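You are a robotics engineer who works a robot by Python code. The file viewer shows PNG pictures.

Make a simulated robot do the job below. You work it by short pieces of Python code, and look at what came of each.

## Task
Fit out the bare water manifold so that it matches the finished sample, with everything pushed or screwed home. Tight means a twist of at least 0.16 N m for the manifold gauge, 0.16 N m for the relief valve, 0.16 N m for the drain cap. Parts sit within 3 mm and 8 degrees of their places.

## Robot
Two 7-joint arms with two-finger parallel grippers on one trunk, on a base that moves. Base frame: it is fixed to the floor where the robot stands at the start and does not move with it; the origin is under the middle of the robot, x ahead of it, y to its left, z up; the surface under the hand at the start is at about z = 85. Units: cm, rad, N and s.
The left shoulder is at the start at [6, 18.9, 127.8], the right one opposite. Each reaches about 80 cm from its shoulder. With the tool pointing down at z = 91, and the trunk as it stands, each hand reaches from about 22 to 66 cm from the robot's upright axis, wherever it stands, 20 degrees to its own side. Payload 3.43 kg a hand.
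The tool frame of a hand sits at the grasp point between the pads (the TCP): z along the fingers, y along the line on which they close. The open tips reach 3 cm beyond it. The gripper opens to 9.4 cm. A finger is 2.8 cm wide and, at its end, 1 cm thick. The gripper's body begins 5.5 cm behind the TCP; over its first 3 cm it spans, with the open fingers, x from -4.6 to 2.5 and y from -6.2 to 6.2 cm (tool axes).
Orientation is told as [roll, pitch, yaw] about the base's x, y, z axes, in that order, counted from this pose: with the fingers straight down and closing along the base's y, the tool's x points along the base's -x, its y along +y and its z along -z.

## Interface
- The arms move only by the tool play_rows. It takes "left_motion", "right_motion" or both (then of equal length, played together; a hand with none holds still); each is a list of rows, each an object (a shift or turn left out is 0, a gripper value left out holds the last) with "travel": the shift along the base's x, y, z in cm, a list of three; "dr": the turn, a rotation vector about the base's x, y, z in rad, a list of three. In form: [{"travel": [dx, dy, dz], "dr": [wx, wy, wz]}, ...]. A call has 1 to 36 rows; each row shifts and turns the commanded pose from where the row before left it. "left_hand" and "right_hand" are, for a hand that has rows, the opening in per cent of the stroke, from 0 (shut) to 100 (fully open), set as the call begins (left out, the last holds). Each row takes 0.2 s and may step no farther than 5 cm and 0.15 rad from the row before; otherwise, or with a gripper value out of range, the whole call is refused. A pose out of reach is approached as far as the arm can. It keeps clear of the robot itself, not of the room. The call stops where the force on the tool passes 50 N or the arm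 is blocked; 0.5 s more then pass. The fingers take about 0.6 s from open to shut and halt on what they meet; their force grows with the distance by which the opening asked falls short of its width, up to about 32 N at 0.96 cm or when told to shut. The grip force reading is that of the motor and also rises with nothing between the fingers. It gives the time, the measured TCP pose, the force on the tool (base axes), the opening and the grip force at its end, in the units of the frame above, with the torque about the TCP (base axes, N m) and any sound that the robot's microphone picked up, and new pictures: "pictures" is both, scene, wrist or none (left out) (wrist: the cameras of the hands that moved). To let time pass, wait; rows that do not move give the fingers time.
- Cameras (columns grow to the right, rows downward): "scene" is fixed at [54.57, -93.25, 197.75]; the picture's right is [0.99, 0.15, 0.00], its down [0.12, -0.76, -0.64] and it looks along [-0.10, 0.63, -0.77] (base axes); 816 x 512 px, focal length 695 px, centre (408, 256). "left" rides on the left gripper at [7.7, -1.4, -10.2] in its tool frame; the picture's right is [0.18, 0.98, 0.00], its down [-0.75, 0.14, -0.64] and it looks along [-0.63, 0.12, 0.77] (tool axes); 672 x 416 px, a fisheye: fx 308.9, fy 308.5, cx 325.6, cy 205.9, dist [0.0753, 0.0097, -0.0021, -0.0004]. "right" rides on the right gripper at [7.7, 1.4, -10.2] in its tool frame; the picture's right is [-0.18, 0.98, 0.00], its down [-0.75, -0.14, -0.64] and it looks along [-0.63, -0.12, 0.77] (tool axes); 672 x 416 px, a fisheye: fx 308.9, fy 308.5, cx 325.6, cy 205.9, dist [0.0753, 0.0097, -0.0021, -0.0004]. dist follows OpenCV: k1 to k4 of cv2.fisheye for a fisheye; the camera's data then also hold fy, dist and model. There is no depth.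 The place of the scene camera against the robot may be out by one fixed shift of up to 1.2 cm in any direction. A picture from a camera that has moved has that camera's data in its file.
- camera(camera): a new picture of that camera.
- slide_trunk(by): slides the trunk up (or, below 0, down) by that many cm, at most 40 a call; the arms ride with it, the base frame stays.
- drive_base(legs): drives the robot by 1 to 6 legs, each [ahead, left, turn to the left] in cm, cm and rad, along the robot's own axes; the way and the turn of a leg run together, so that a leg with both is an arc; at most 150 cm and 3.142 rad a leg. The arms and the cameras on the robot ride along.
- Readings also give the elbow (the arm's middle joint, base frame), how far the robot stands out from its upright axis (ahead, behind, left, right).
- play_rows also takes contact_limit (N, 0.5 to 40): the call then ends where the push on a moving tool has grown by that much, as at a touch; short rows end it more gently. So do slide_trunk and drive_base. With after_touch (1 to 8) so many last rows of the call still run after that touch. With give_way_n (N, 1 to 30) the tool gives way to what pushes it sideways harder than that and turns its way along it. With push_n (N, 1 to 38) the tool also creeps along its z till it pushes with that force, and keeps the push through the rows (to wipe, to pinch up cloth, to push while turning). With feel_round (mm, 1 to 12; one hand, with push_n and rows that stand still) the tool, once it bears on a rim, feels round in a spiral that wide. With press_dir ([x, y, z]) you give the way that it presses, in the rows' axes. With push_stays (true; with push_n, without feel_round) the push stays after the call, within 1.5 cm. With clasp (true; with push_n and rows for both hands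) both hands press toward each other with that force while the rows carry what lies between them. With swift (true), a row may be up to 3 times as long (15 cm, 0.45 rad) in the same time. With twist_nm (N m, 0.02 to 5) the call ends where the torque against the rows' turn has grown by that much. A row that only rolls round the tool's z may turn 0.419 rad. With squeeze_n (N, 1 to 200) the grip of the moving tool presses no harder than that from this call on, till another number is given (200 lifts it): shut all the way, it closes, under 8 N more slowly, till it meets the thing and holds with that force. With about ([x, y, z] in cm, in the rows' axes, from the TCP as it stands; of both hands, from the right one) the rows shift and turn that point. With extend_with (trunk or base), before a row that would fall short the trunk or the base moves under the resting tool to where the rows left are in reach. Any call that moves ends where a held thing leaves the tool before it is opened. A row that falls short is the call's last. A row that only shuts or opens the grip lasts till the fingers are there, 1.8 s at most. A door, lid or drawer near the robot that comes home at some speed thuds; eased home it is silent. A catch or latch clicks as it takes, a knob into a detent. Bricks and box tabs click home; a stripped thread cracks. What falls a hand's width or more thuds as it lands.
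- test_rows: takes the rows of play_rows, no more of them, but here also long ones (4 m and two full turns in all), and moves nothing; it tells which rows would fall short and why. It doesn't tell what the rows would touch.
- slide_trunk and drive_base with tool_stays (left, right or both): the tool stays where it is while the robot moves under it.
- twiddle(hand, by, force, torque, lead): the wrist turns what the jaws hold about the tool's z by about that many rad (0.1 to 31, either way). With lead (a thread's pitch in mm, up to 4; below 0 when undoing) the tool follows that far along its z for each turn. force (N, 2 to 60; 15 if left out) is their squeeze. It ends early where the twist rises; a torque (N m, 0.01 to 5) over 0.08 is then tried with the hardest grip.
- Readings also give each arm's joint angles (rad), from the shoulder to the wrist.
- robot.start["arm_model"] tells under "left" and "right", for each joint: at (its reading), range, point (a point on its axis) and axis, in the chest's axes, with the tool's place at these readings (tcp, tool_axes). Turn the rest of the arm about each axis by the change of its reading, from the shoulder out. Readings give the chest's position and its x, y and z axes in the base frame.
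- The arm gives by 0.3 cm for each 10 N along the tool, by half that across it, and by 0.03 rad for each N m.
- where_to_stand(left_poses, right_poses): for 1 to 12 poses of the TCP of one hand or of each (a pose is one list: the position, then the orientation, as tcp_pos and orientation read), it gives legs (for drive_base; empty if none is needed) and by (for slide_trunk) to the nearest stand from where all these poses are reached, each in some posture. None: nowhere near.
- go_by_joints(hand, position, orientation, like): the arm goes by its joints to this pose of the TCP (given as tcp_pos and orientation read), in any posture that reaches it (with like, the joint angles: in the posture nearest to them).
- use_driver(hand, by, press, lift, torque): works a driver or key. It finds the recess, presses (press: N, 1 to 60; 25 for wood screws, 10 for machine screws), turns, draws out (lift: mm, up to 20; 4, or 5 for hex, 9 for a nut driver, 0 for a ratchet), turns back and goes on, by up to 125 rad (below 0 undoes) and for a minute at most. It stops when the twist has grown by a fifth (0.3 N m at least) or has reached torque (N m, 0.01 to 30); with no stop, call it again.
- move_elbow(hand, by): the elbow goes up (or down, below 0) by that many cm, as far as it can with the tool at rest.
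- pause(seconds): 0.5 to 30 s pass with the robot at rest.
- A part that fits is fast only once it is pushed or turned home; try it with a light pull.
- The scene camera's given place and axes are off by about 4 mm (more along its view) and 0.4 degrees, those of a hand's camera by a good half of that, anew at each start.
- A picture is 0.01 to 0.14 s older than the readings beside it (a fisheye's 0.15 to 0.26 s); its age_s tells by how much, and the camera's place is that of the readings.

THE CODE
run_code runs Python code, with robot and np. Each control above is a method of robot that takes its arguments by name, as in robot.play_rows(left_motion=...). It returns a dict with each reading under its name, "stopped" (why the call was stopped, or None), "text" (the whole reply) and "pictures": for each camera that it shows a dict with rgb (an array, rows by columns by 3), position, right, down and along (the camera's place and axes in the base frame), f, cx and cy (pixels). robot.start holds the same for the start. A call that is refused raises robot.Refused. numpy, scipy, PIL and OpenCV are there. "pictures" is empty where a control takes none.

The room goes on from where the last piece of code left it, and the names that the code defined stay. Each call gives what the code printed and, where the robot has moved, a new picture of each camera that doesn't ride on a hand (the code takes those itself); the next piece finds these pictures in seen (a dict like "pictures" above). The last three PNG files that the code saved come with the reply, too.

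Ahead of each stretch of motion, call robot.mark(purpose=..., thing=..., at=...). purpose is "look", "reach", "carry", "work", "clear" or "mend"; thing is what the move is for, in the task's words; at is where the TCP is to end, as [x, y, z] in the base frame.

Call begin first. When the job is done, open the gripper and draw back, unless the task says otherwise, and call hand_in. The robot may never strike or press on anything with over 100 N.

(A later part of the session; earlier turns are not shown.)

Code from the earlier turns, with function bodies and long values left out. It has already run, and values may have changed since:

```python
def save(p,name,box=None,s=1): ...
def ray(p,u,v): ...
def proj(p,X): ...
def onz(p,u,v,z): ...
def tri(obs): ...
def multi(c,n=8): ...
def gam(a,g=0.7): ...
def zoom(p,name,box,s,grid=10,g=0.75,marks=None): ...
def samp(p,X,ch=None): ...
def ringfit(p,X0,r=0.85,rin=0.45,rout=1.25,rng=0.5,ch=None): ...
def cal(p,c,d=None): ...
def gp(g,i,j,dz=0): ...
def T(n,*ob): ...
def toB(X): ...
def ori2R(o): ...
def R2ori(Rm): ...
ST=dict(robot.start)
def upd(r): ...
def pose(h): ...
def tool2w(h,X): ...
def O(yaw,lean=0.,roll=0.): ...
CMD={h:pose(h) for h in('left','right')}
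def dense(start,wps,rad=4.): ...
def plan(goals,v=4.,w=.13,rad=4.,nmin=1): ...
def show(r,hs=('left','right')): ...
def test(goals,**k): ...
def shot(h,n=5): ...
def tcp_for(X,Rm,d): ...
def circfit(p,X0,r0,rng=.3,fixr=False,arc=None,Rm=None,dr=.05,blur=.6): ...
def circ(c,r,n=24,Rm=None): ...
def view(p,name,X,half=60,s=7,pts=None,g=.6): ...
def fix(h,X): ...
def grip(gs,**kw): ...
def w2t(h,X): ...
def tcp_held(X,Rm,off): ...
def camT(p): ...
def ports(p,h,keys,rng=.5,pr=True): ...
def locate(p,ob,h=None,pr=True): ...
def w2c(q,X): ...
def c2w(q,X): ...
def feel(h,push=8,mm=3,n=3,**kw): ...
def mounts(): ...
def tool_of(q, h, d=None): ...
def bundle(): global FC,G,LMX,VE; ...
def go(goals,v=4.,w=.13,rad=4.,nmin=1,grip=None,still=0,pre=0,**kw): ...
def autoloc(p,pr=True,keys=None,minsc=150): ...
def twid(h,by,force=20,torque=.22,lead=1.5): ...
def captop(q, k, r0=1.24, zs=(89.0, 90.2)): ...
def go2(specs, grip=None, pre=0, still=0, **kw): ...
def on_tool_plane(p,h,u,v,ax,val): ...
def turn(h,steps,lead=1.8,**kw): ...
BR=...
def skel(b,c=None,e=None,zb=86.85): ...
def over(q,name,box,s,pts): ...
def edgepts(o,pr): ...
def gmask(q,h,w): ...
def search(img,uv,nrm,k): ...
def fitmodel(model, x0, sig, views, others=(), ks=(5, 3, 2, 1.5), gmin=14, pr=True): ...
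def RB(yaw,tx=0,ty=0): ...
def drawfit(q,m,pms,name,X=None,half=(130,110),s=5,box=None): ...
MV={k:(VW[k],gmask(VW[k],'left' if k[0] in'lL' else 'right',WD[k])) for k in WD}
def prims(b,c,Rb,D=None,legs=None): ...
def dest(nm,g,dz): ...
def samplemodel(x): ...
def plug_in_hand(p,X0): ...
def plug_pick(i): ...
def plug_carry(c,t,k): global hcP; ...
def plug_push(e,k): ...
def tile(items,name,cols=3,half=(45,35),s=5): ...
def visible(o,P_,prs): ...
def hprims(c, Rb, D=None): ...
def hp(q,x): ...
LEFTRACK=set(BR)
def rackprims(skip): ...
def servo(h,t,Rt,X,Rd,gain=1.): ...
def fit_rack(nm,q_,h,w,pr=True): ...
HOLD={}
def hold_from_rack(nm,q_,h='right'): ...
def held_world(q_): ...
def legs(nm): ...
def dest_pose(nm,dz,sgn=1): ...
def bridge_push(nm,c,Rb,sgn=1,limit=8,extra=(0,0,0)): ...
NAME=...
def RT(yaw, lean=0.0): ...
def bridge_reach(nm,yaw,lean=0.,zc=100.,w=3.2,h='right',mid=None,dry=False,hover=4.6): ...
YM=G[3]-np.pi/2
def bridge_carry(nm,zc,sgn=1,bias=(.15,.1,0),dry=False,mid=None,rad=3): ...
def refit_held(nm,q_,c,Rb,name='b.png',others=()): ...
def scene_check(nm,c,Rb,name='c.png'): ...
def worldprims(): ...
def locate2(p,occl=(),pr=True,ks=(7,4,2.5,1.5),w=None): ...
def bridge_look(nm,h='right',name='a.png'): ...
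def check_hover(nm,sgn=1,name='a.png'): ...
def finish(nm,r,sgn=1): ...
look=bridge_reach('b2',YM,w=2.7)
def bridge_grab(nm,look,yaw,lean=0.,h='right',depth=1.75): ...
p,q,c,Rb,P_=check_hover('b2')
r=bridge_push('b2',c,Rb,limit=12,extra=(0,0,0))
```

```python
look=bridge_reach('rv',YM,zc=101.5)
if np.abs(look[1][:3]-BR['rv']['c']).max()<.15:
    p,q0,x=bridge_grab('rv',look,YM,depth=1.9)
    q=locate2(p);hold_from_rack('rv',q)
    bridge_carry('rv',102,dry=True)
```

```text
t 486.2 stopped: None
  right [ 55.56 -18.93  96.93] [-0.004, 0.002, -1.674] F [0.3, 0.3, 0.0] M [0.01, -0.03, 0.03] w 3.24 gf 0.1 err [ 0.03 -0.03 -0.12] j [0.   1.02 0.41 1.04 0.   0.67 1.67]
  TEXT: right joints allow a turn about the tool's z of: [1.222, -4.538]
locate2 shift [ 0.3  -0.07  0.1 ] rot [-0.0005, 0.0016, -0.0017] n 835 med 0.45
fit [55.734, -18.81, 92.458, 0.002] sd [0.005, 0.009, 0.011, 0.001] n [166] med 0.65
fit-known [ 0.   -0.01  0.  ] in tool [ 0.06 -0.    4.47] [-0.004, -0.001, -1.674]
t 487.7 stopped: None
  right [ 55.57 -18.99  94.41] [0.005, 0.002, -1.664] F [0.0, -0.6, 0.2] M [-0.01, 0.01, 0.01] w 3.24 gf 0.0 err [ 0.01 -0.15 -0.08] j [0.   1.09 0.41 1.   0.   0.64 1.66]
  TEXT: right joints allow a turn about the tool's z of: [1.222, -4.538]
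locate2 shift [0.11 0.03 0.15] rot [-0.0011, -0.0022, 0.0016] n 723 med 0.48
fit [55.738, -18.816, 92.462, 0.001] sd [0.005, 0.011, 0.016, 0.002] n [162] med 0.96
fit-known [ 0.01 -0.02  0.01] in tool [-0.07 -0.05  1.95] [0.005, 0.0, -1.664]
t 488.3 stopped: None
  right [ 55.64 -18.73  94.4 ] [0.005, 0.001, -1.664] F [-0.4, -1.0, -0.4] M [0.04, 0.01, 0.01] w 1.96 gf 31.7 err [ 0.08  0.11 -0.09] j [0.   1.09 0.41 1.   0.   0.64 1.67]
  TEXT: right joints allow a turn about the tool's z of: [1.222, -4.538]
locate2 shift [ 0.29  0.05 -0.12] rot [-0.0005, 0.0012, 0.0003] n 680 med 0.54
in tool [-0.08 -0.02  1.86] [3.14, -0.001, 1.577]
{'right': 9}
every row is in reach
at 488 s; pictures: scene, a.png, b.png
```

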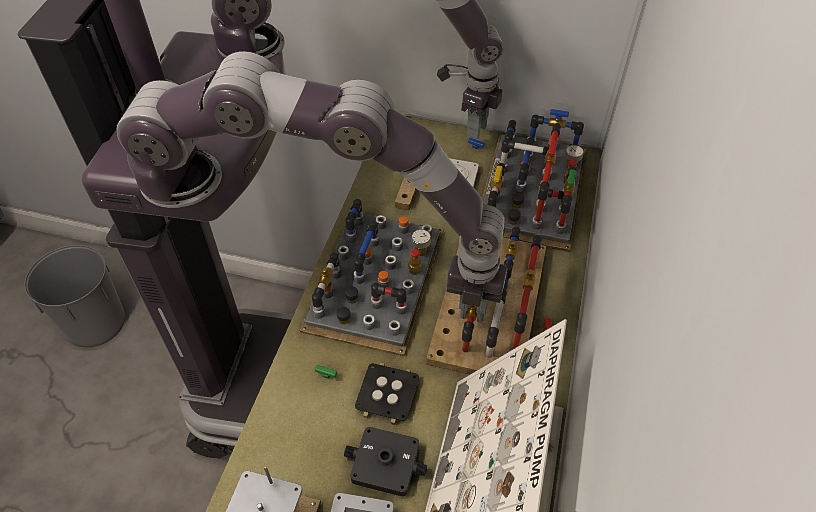

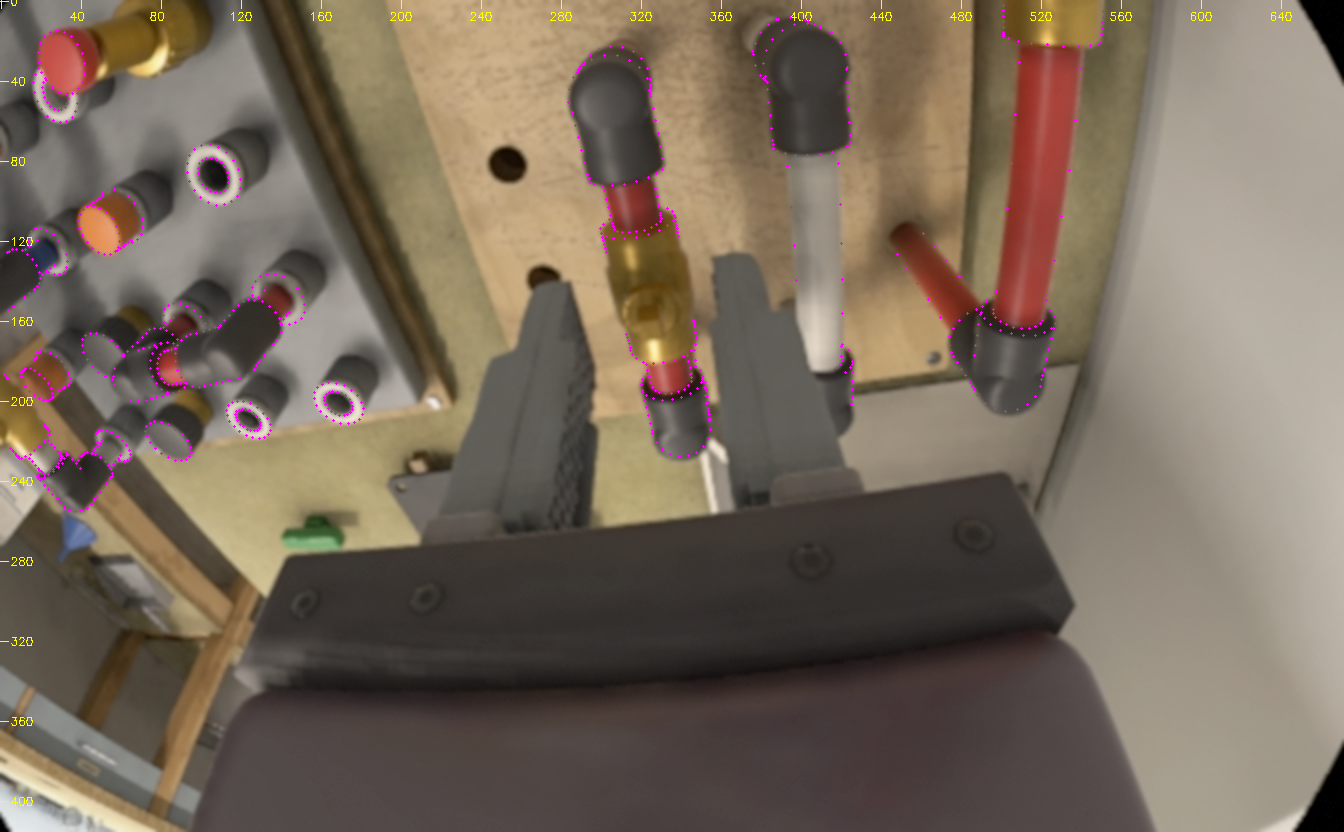

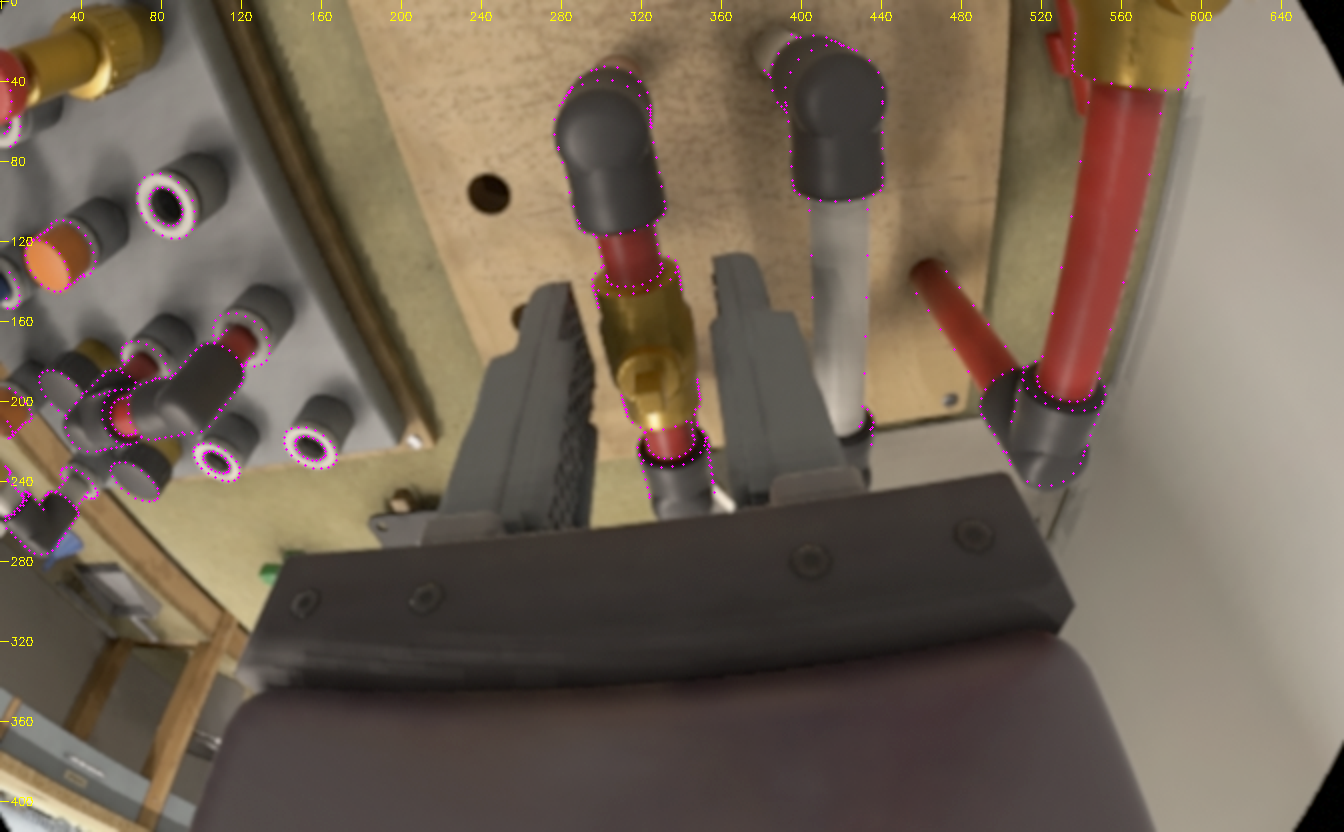

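```python
def bridge_carry(nm,zc,sgn=1,bias=(.2,.05,0),dry=False,mid=None,rad=3,v=3.):
    h=HOLD['h'];LEFTRACK.discard(nm);X,Rd=dest_pose(nm,3.0,sgn);X=X-np.array(bias);p0=CMD[h][0].copy()
    g={h:[(np.array([p0[0],p0[1],zc]),None,rad)]+(mid or [])+[(np.array([X[0],X[1],max(zc,X[2]+1)]),Rd,2.5),(X,Rd)]}
    if dry: return test(g,v=v)
    robot.mark(purpose='carry',thing=NAME[nm],at=(X-[0,0,3.]).tolist())
    go(g,v=v)
bridge_carry('rv',102,v=2.2)
p,q,c,Rb,P_=check_hover('rv');c2,R2=refit_held('rv',q,c,Rb);scene_check('rv',c,Rb)
```

```text
t 491.1 stopped: None
  right [ 41.83 -16.84  99.36] [0.003, 0.001, -1.664] F [-0.3, 0.1, -1.9] M [-0.01, 0.02, 0.0] w 1.96 gf 32.1 err [-0.05  0.06 -0.14] j [-0.05  0.52  0.72  1.6   0.    0.3   1.72]
  TEXT: right joints allow a turn about the tool's z of: [1.222, -4.712]
locate2 shift [ 0.2  -0.09  0.08] rot [0.002, -0.0011, 0.0004] n 724 med 0.51
bridge-home [-0.08  0.01  2.88] rot [0.0015, -0.0011, 0.0017]
  leg tip - port [-0.06  0.02  1.37]
  leg tip - port [-0.08  0.03  1.39]
fit [-0.031, -0.005, -0.006, -0.003, -0.019, 0.004] sd [0.007, 0.01, 0.019, 0.005, 0.005, 0.002] n [101] med 0.58
  refit tip - port [ 0.06 -0.02  1.38]
  refit tip - port [ 0.01 -0.01  1.37]
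at 491 s; pictures: scene, a.png, c.png
```

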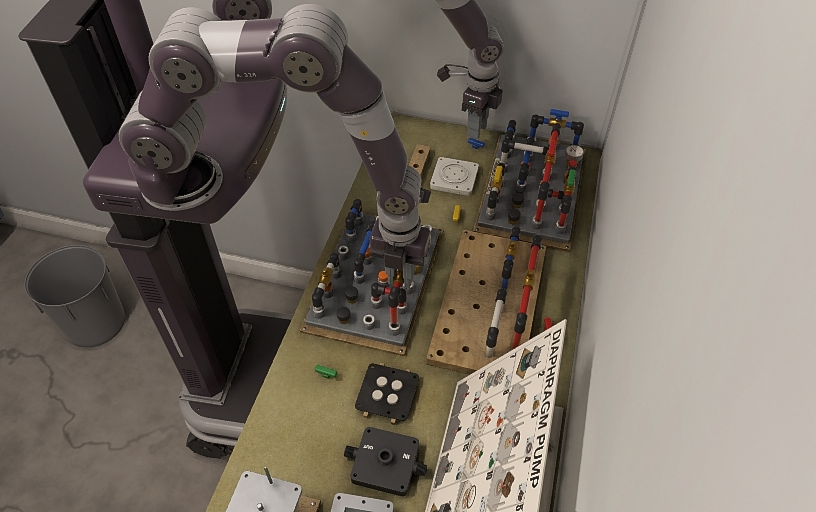

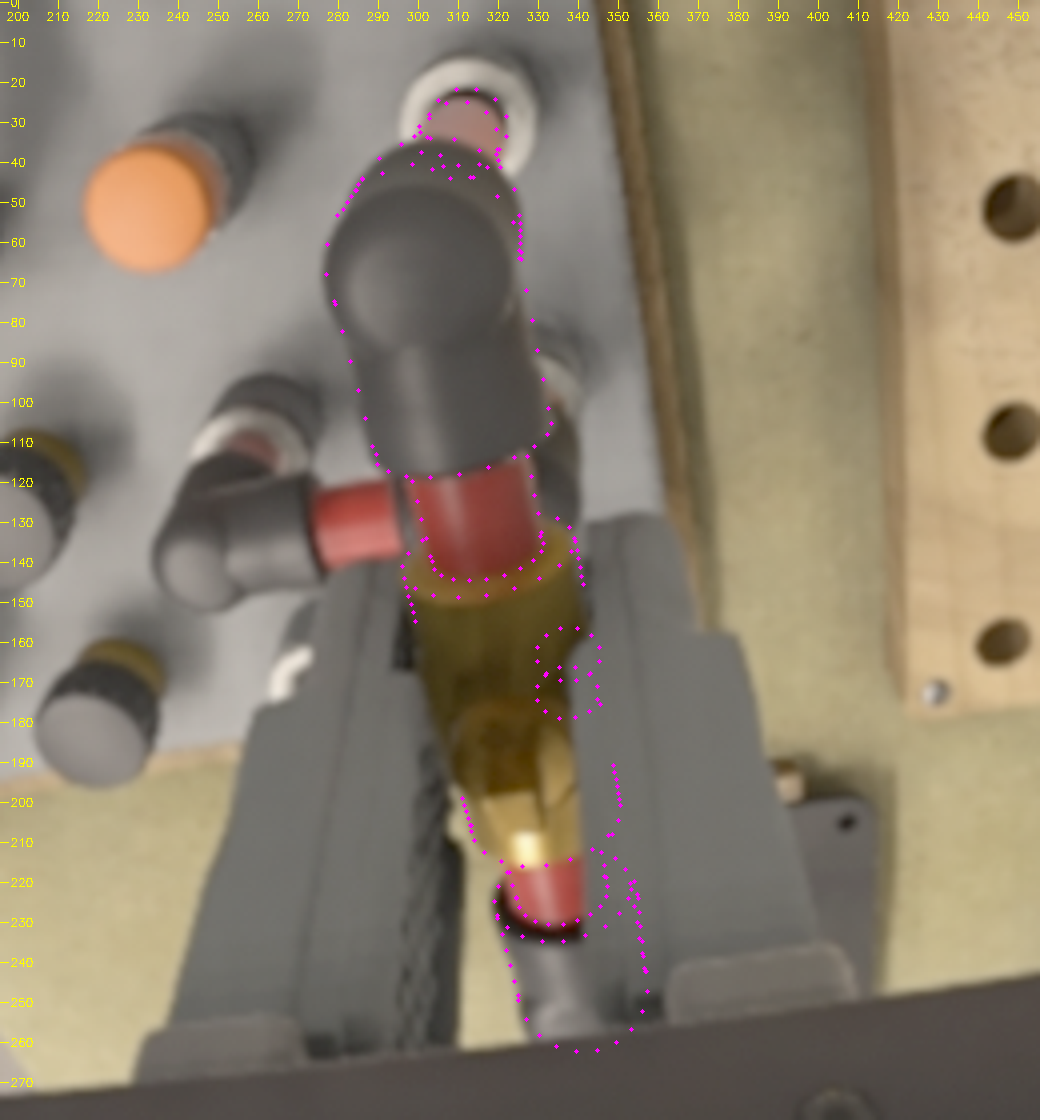

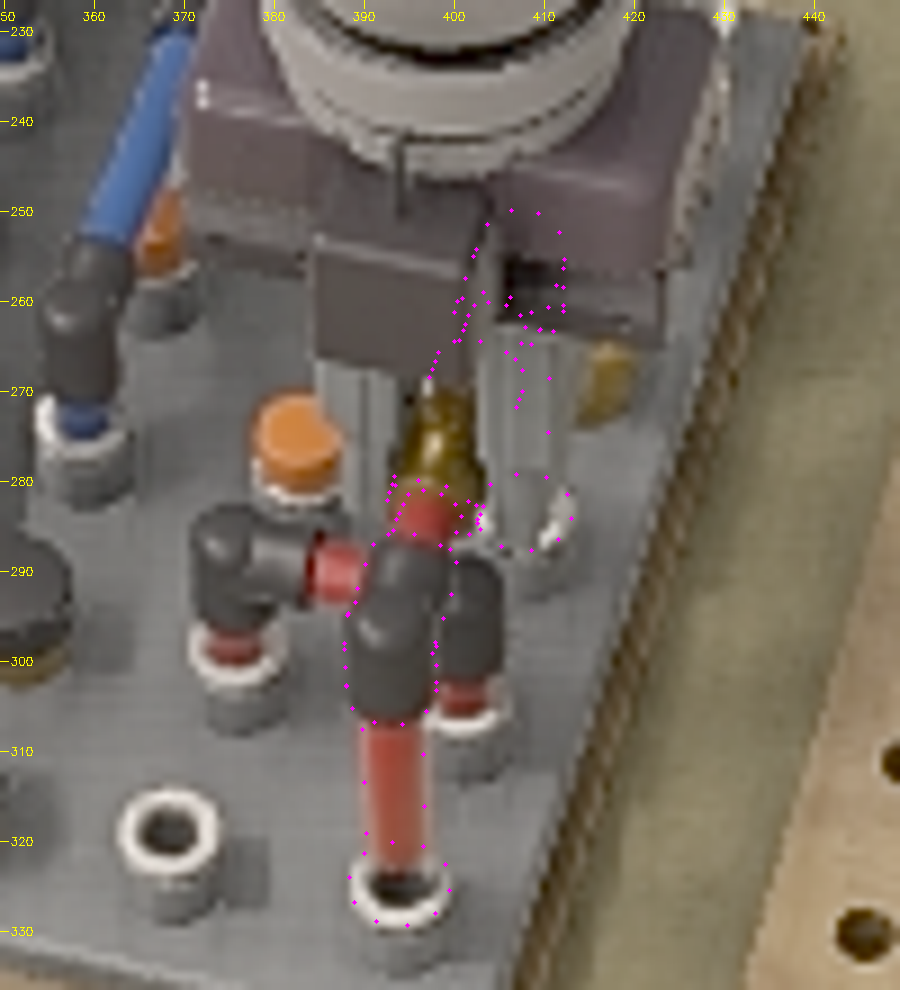

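```python
r=bridge_push('rv',c,Rb,limit=12,extra=(-.05,0,0))
print(r['text'])
```

```text
t 494.4 stopped: stopped in row 14 (right hand): the force on the tool changed by as much as was asked; the commanded pose now lies on the row's line, as far along as the tool got
  right [ 41.95 -16.94  96.64] [-0.002, 0.001, -1.668] F [0.8, -1.5, -0.8] M [-0.11, 0.02, -0.07] w 1.96 gf 31.7 err [0. 0. 0.] j [-0.05  0.6   0.73  1.54  0.01  0.27  1.71]
  TEXT: right joints allow a turn about the tool's z of: [1.222, -4.712] | heard: snap | stopped in row 14 (right hand): the force on the tool changed by as much as was asked; the commanded pose now lies on the row's line, as far along as the tool got
time_s: 494.4
left_tcp_pos: [51.33, 34.34, 92.83]
left_orientation: [-0.006, -0.001, -0.33]
left_force: [0.4, 0.3, -0.3]
left_moment: [0.02, 0.01, 0.01]
left_width: 2.95
left_finger_force: 0.1
left_joint angles: [0.333, 1.047, 0.476, 1.031, 0.01, 0.586, -0.672]
left_elbow: [34.02, 28.39, 134.33]
right_tcp_pos: [41.95, -16.94, 96.64]
right_orientation: [-0.002, 0.001, -1.668]
right_force: [0.8, -1.5, -0.8]
right_moment: [-0.11, 0.02, -0.07]
right_width: 1.96
right_finger_force: 31.7
right_joint angles: [-0.051, 0.604, 0.728, 1.541, 0.012, 0.269, 1.707]
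right_elbow: [31.14, -17.75, 142.2]
right joints allow a turn about the tool's z of: [1.222, -4.712]
trunk travel left (down, up): [-86.2, 12.8]
robot x, y, heading: [-0.28, -0.21, -0.001]
stands out: [56.4, 23.0, 39.8, 25.7]
chest position: [0.14, 0.02, 128.8]
chest axes: [[1.0, 0.0, -0.0022], [0.0, 1.0, -0.0005], [0.0022, 0.0005, 1.0]]
heard: snap
stopped in row 14 (right hand): the force on the tool changed by as much as was asked; the commanded pose now lies on the row's line, as far along as the tool got
at 494 s; pictures: scene
```

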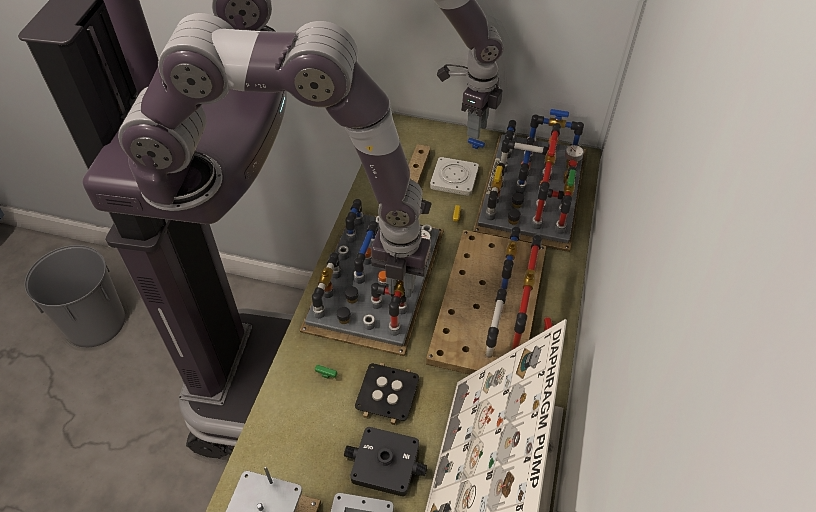

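```python
import inspect
ok=finish('rv',r)
print(BR['w2'],YM)
for lean in (0,.1,.2):
    print(lean); bridge_reach('w2',YM,lean=lean,zc=101.5,dry=True)
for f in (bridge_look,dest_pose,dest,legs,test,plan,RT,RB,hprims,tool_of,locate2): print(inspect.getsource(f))
```

```text
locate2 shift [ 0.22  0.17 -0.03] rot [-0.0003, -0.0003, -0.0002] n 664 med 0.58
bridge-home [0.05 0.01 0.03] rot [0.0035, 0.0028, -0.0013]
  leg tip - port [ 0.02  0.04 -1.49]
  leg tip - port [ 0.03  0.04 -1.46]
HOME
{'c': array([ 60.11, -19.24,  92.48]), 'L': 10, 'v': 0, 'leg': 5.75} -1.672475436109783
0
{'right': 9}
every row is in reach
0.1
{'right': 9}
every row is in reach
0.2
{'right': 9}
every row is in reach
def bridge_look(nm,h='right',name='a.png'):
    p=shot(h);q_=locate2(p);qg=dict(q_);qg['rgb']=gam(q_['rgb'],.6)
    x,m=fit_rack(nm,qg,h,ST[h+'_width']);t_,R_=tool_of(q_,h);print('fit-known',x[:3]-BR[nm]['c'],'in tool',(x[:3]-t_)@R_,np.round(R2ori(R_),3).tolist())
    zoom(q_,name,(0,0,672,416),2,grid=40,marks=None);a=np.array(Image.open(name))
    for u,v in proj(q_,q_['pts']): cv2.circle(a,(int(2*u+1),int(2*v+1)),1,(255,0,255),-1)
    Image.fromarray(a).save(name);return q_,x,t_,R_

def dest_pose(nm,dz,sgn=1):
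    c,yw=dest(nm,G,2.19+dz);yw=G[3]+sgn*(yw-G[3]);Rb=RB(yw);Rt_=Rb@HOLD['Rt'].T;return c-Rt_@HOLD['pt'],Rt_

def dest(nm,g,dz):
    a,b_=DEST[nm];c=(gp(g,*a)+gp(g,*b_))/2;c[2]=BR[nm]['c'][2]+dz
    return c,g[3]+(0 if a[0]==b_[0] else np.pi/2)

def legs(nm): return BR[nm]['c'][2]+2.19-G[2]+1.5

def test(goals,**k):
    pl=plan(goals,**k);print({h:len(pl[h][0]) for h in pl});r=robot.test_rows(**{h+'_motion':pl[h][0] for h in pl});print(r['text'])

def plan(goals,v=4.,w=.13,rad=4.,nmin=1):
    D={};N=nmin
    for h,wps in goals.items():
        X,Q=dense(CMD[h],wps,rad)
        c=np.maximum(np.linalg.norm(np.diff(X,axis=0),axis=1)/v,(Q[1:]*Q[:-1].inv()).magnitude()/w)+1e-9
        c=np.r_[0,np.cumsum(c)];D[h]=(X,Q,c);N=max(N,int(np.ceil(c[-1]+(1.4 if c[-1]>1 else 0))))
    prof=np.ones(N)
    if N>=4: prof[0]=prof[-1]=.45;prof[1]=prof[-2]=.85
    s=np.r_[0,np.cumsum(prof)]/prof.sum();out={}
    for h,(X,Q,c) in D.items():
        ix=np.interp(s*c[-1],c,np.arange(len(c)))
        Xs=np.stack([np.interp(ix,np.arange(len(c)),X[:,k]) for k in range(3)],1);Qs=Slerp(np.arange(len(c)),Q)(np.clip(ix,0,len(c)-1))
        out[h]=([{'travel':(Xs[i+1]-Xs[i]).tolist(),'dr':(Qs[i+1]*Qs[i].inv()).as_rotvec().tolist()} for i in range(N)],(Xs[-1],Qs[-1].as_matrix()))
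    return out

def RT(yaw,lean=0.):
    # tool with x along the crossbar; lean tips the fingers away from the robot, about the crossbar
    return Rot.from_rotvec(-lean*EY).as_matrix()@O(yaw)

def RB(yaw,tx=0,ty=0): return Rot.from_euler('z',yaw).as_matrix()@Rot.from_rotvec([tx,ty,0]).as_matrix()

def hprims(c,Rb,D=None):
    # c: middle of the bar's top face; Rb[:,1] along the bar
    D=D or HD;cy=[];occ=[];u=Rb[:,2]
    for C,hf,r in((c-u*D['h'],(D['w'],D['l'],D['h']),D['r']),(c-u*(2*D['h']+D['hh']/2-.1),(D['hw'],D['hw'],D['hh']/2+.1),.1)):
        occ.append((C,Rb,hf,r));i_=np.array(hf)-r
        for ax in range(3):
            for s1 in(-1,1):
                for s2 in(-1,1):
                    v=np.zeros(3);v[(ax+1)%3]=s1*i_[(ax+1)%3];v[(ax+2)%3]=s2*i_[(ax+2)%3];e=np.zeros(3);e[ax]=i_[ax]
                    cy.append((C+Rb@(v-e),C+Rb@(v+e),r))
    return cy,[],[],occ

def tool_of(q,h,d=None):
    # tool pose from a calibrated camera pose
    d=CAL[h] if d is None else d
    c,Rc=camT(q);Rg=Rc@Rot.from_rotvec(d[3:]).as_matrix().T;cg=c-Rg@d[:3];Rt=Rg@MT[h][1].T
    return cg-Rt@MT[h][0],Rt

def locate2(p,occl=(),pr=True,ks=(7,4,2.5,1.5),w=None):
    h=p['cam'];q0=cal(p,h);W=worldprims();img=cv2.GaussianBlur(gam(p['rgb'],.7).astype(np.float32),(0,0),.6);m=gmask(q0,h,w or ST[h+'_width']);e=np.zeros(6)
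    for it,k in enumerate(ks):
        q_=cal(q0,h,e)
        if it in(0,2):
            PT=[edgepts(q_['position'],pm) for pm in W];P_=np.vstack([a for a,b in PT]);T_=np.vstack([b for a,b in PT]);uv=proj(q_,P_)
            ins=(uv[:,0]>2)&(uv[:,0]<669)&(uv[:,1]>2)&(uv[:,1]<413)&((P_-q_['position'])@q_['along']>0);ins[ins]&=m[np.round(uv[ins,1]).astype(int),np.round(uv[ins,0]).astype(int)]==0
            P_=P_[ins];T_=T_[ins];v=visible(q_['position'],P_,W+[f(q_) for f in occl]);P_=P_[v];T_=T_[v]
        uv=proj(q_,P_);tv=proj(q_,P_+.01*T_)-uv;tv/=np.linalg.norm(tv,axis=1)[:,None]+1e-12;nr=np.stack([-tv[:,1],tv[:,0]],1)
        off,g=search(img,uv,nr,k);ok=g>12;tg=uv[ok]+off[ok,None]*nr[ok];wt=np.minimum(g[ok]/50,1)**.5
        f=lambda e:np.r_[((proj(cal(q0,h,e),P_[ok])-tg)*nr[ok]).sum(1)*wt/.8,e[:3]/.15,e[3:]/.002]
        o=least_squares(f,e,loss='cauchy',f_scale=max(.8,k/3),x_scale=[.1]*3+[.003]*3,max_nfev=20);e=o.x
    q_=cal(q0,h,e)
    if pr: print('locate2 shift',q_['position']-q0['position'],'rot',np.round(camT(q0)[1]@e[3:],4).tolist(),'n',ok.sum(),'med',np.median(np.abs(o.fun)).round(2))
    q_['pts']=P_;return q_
at 494 s; pictures: scene, b.png, c.png
```

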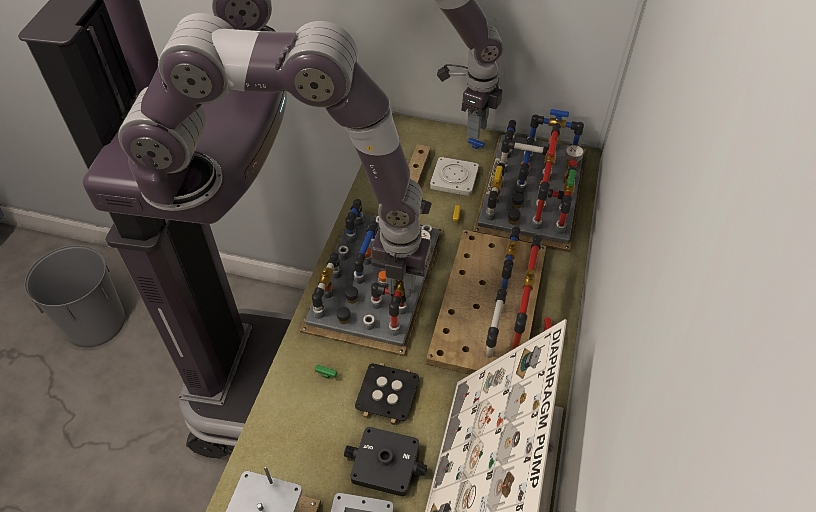

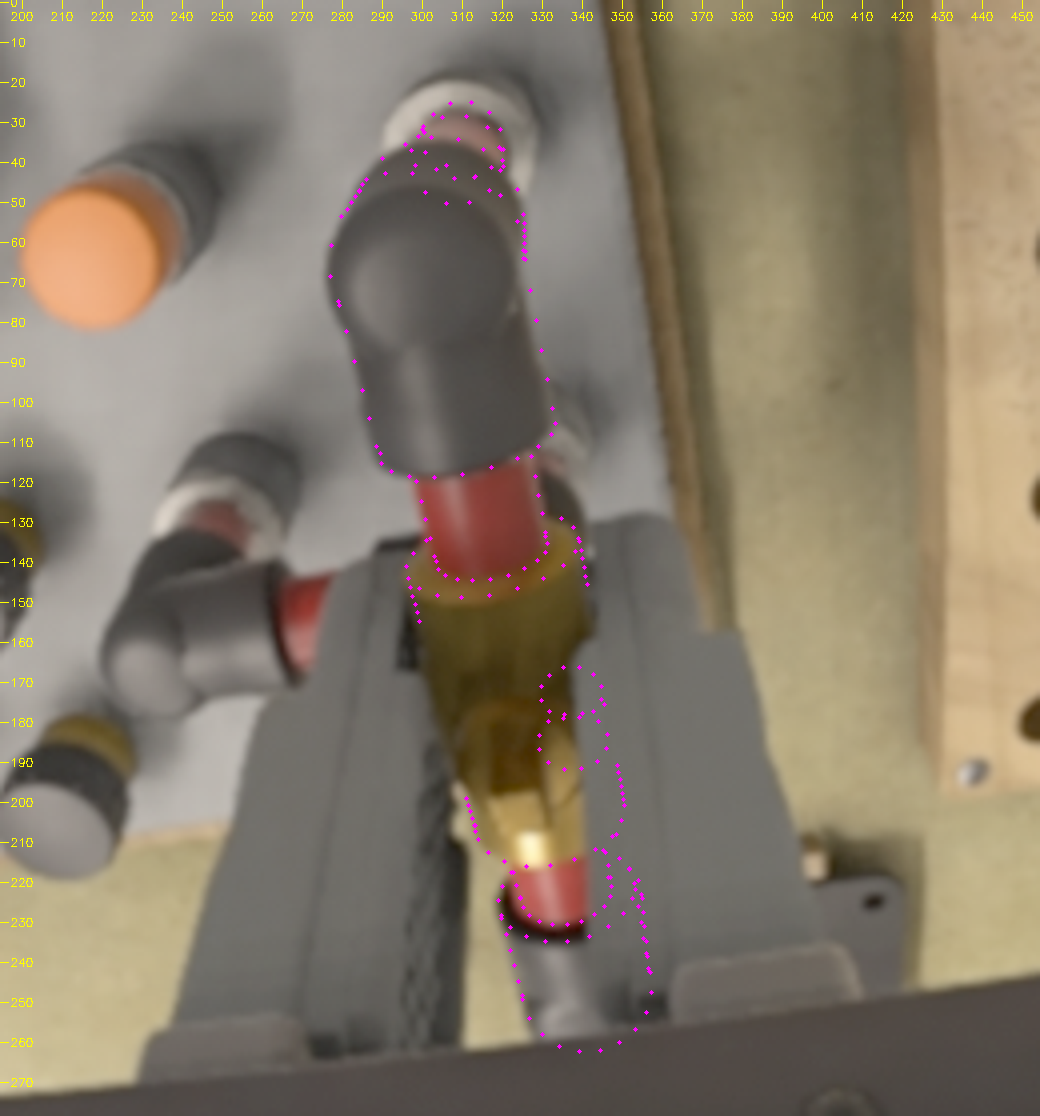

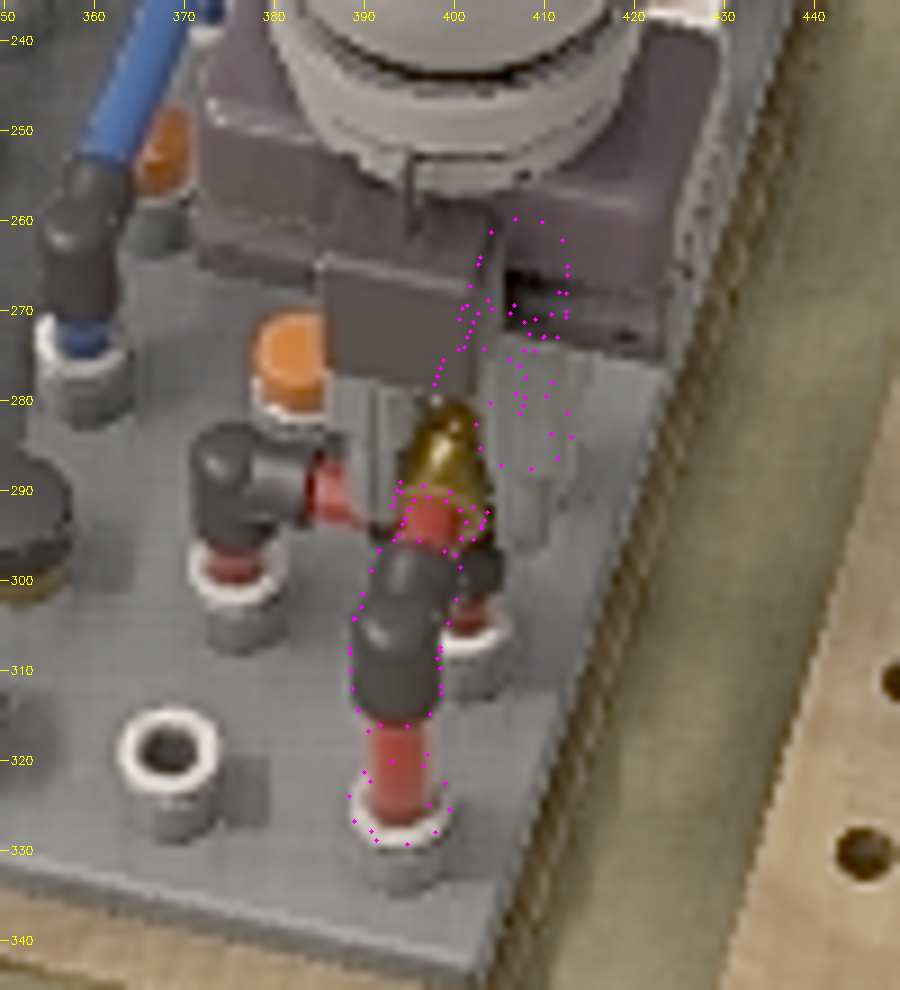

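```python
look=bridge_reach('w2',YM,lean=0,zc=101.5,w=3.2)
```

```text
t 498.1 stopped: None
  right [ 59.75 -19.45  96.83] [0.002, 0.002, -1.668] F [0.2, 0.1, -0.2] M [0.0, -0.01, 0.03] w 3.13 gf 0.1 err [-0.16 -0.11 -0.25] j [0.01 1.19 0.28 0.82 0.01 0.84 1.65]
  TEXT: right joints allow a turn about the tool's z of: [1.222, -4.538]
locate2 shift [0.1  0.01 0.03] rot [0.0002, -0.0015, -0.0007] n 556 med 0.44
fit [60.116, -19.238, 92.483, 0.001] sd [0.007, 0.009, 0.01, 0.002] n [95] med 0.54
fit-known [0.   0.01 0.  ] in tool [-0.02  0.15  4.35] [0.002, 0.005, -1.667]
at 498 s; pictures: scene, a.png
```

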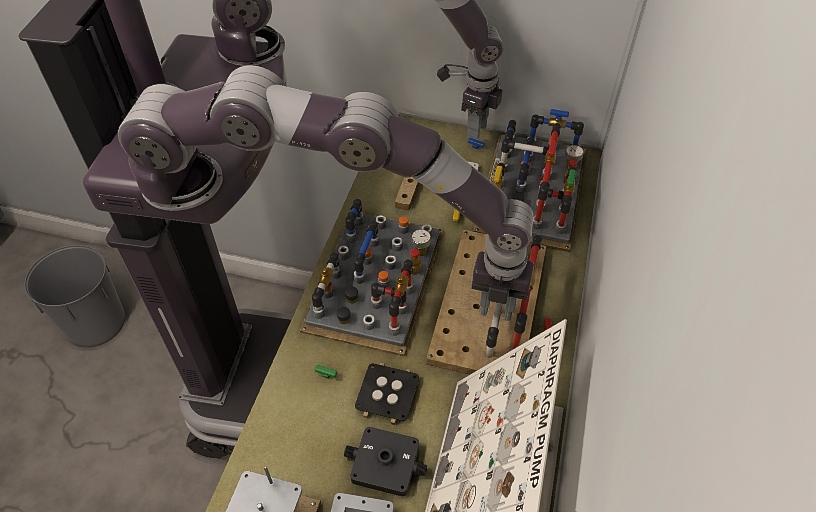

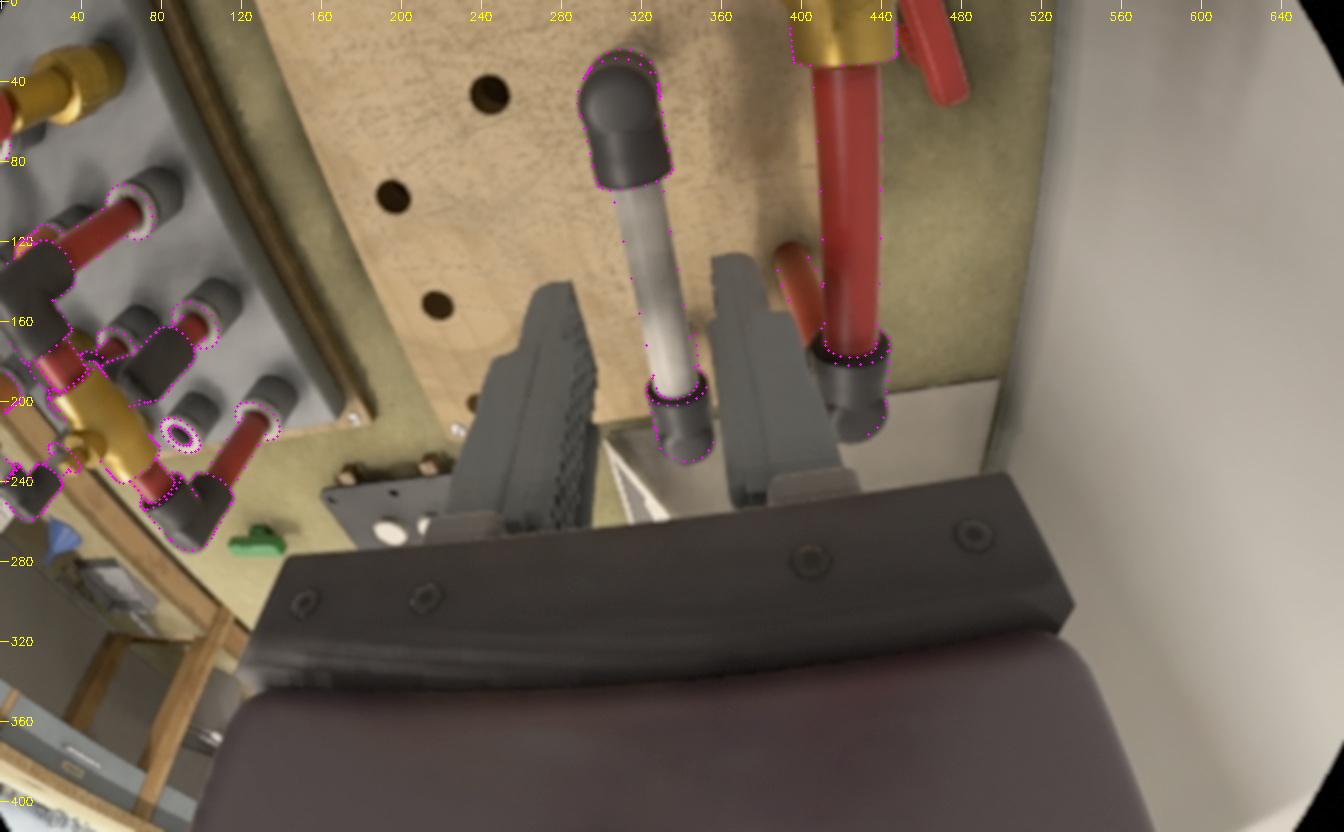

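```python
p,q0,x=bridge_grab('w2',look,YM,0,depth=1.8)
q=locate2(p);hold_from_rack('w2',q);MV['w2g']=q
print(legs('w2'),dest_pose('w2',3.0,1))
bridge_carry('w2',104.5,sgn=1,dry=True)
```

```text
t 499.8 stopped: None
  right [ 60.01 -19.09  94.41] [-0.001, 0.004, -1.677] F [-0.2, -0.1, -0.5] M [-0.02, -0.02, -0.01] w 3.13 gf 0.0 err [-0.11  0.27 -0.12] j [0.01 1.28 0.26 0.76 0.01 0.84 1.67]
  TEXT: right joints allow a turn about the tool's z of: [1.222, -4.538]
locate2 shift [ 0.1   0.09 -0.12] rot [-0.0001, 0.0008, 0.0] n 473 med 0.57
fit [60.11, -19.246, 92.487, 0.001] sd [0.006, 0.009, 0.015, 0.001] n [108] med 0.91
fit-known [-0.   -0.    0.01] in tool [-0.15 -0.09  1.86] [-0.002, 0.004, -1.676]
t 500.3 stopped: None
  right [ 60.05 -19.13  94.4 ] [-0.001, -0.005, -1.676] F [-0.2, -0.2, 0.4] M [0.02, 0.04, 0.02] w 1.11 gf 32.0 err [-0.07  0.23 -0.13] j [ 0.01  1.28  0.26  0.75 -0.01  0.84  1.68]
  TEXT: right joints allow a turn about the tool's z of: [1.222, -4.538]
locate2 shift [ 0.09 -0.02  0.1 ] rot [0.0007, -0.0046, 0.0025] n 439 med 0.59
in tool [-0.12 -0.1   1.95] [-3.138, -0.005, 1.569]
7.386513949518815 (array([33.  , -5.86, 99.62]), array([[-0.99,  0.1 ,  0.  ],
       [ 0.1 ,  0.99,  0.  ],
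       [-0.  ,  0.  , -1.  ]]))
{'right': 19}
every row is in reach
at 500 s; pictures: scene, b.png
```

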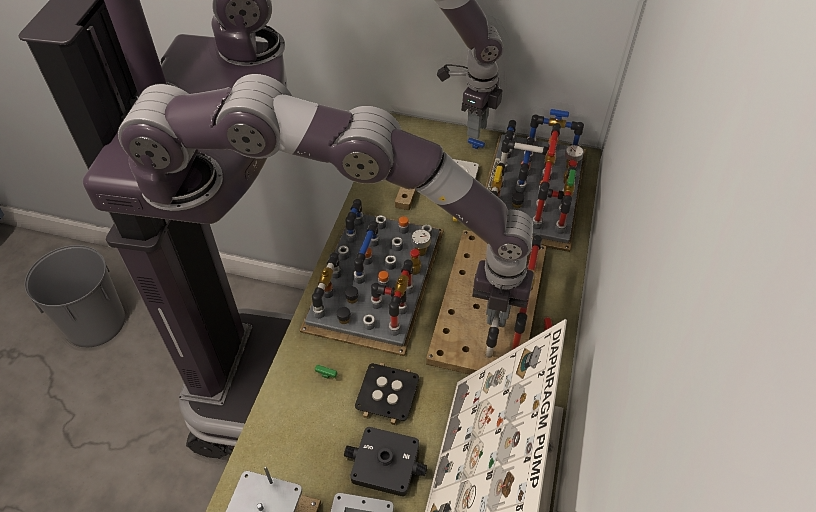

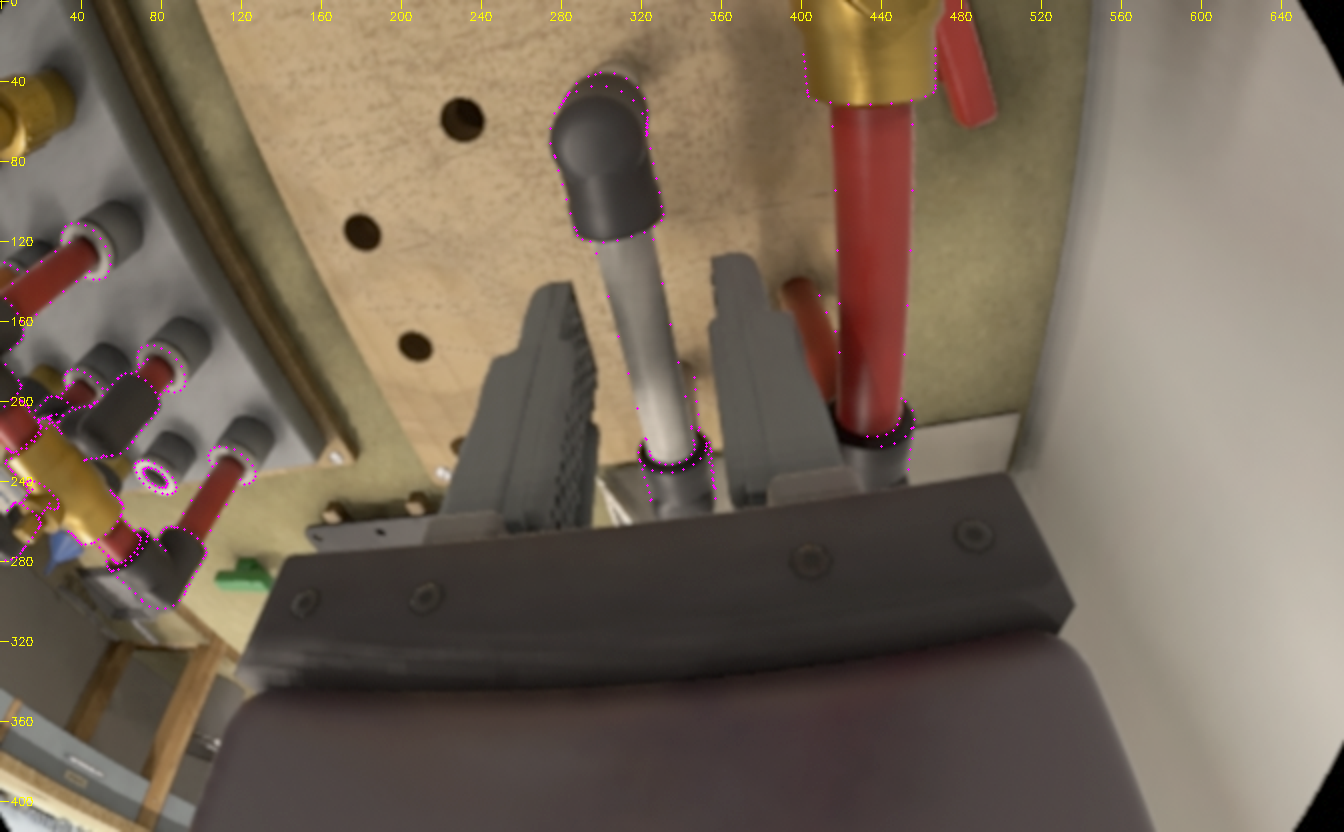

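```python
bridge_carry('w2',106.8,sgn=1,v=3.2)
p,q,c,Rb,P_=check_hover('w2');c2,R2=refit_held('w2',q,c,Rb);scene_check('w2',c,Rb);MV['w2h']=q
```

```text
t 505.3 stopped: None
  right [32.86 -5.71 99.48] [0.007, -0.001, -0.098] F [0.1, 0.2, 0.1] M [-0.03, 0.01, 0.01] w 1.11 gf 31.8 err [ 0.06  0.2  -0.14] j [-0.45  0.34  0.84  1.79  0.03  0.17  0.52]
  TEXT: right joints allow a turn about the tool's z of: [2.443, -3.491]
locate2 shift [-0.13 -0.09 -0.08] rot [0.0006, -0.0051, -0.0007] n 873 med 0.38
bridge-home [-0.31  0.21  2.88] rot [0.0021, -0.002, 0.0068]
  leg tip - port [-0.29  0.26  1.39]
  leg tip - port [-0.29  0.19  1.38]
fit [0.065, 0.024, 0.001, 0.009, -0.0, 0.008] sd [0.045, 0.012, 0.038, 0.006, 0.006, 0.01] n [42] med 0.45
  refit tip - port [-0.37  0.37  1.35]
  refit tip - port [-0.38  0.22  1.42]
at 505 s; pictures: scene, a.png, c.png
```

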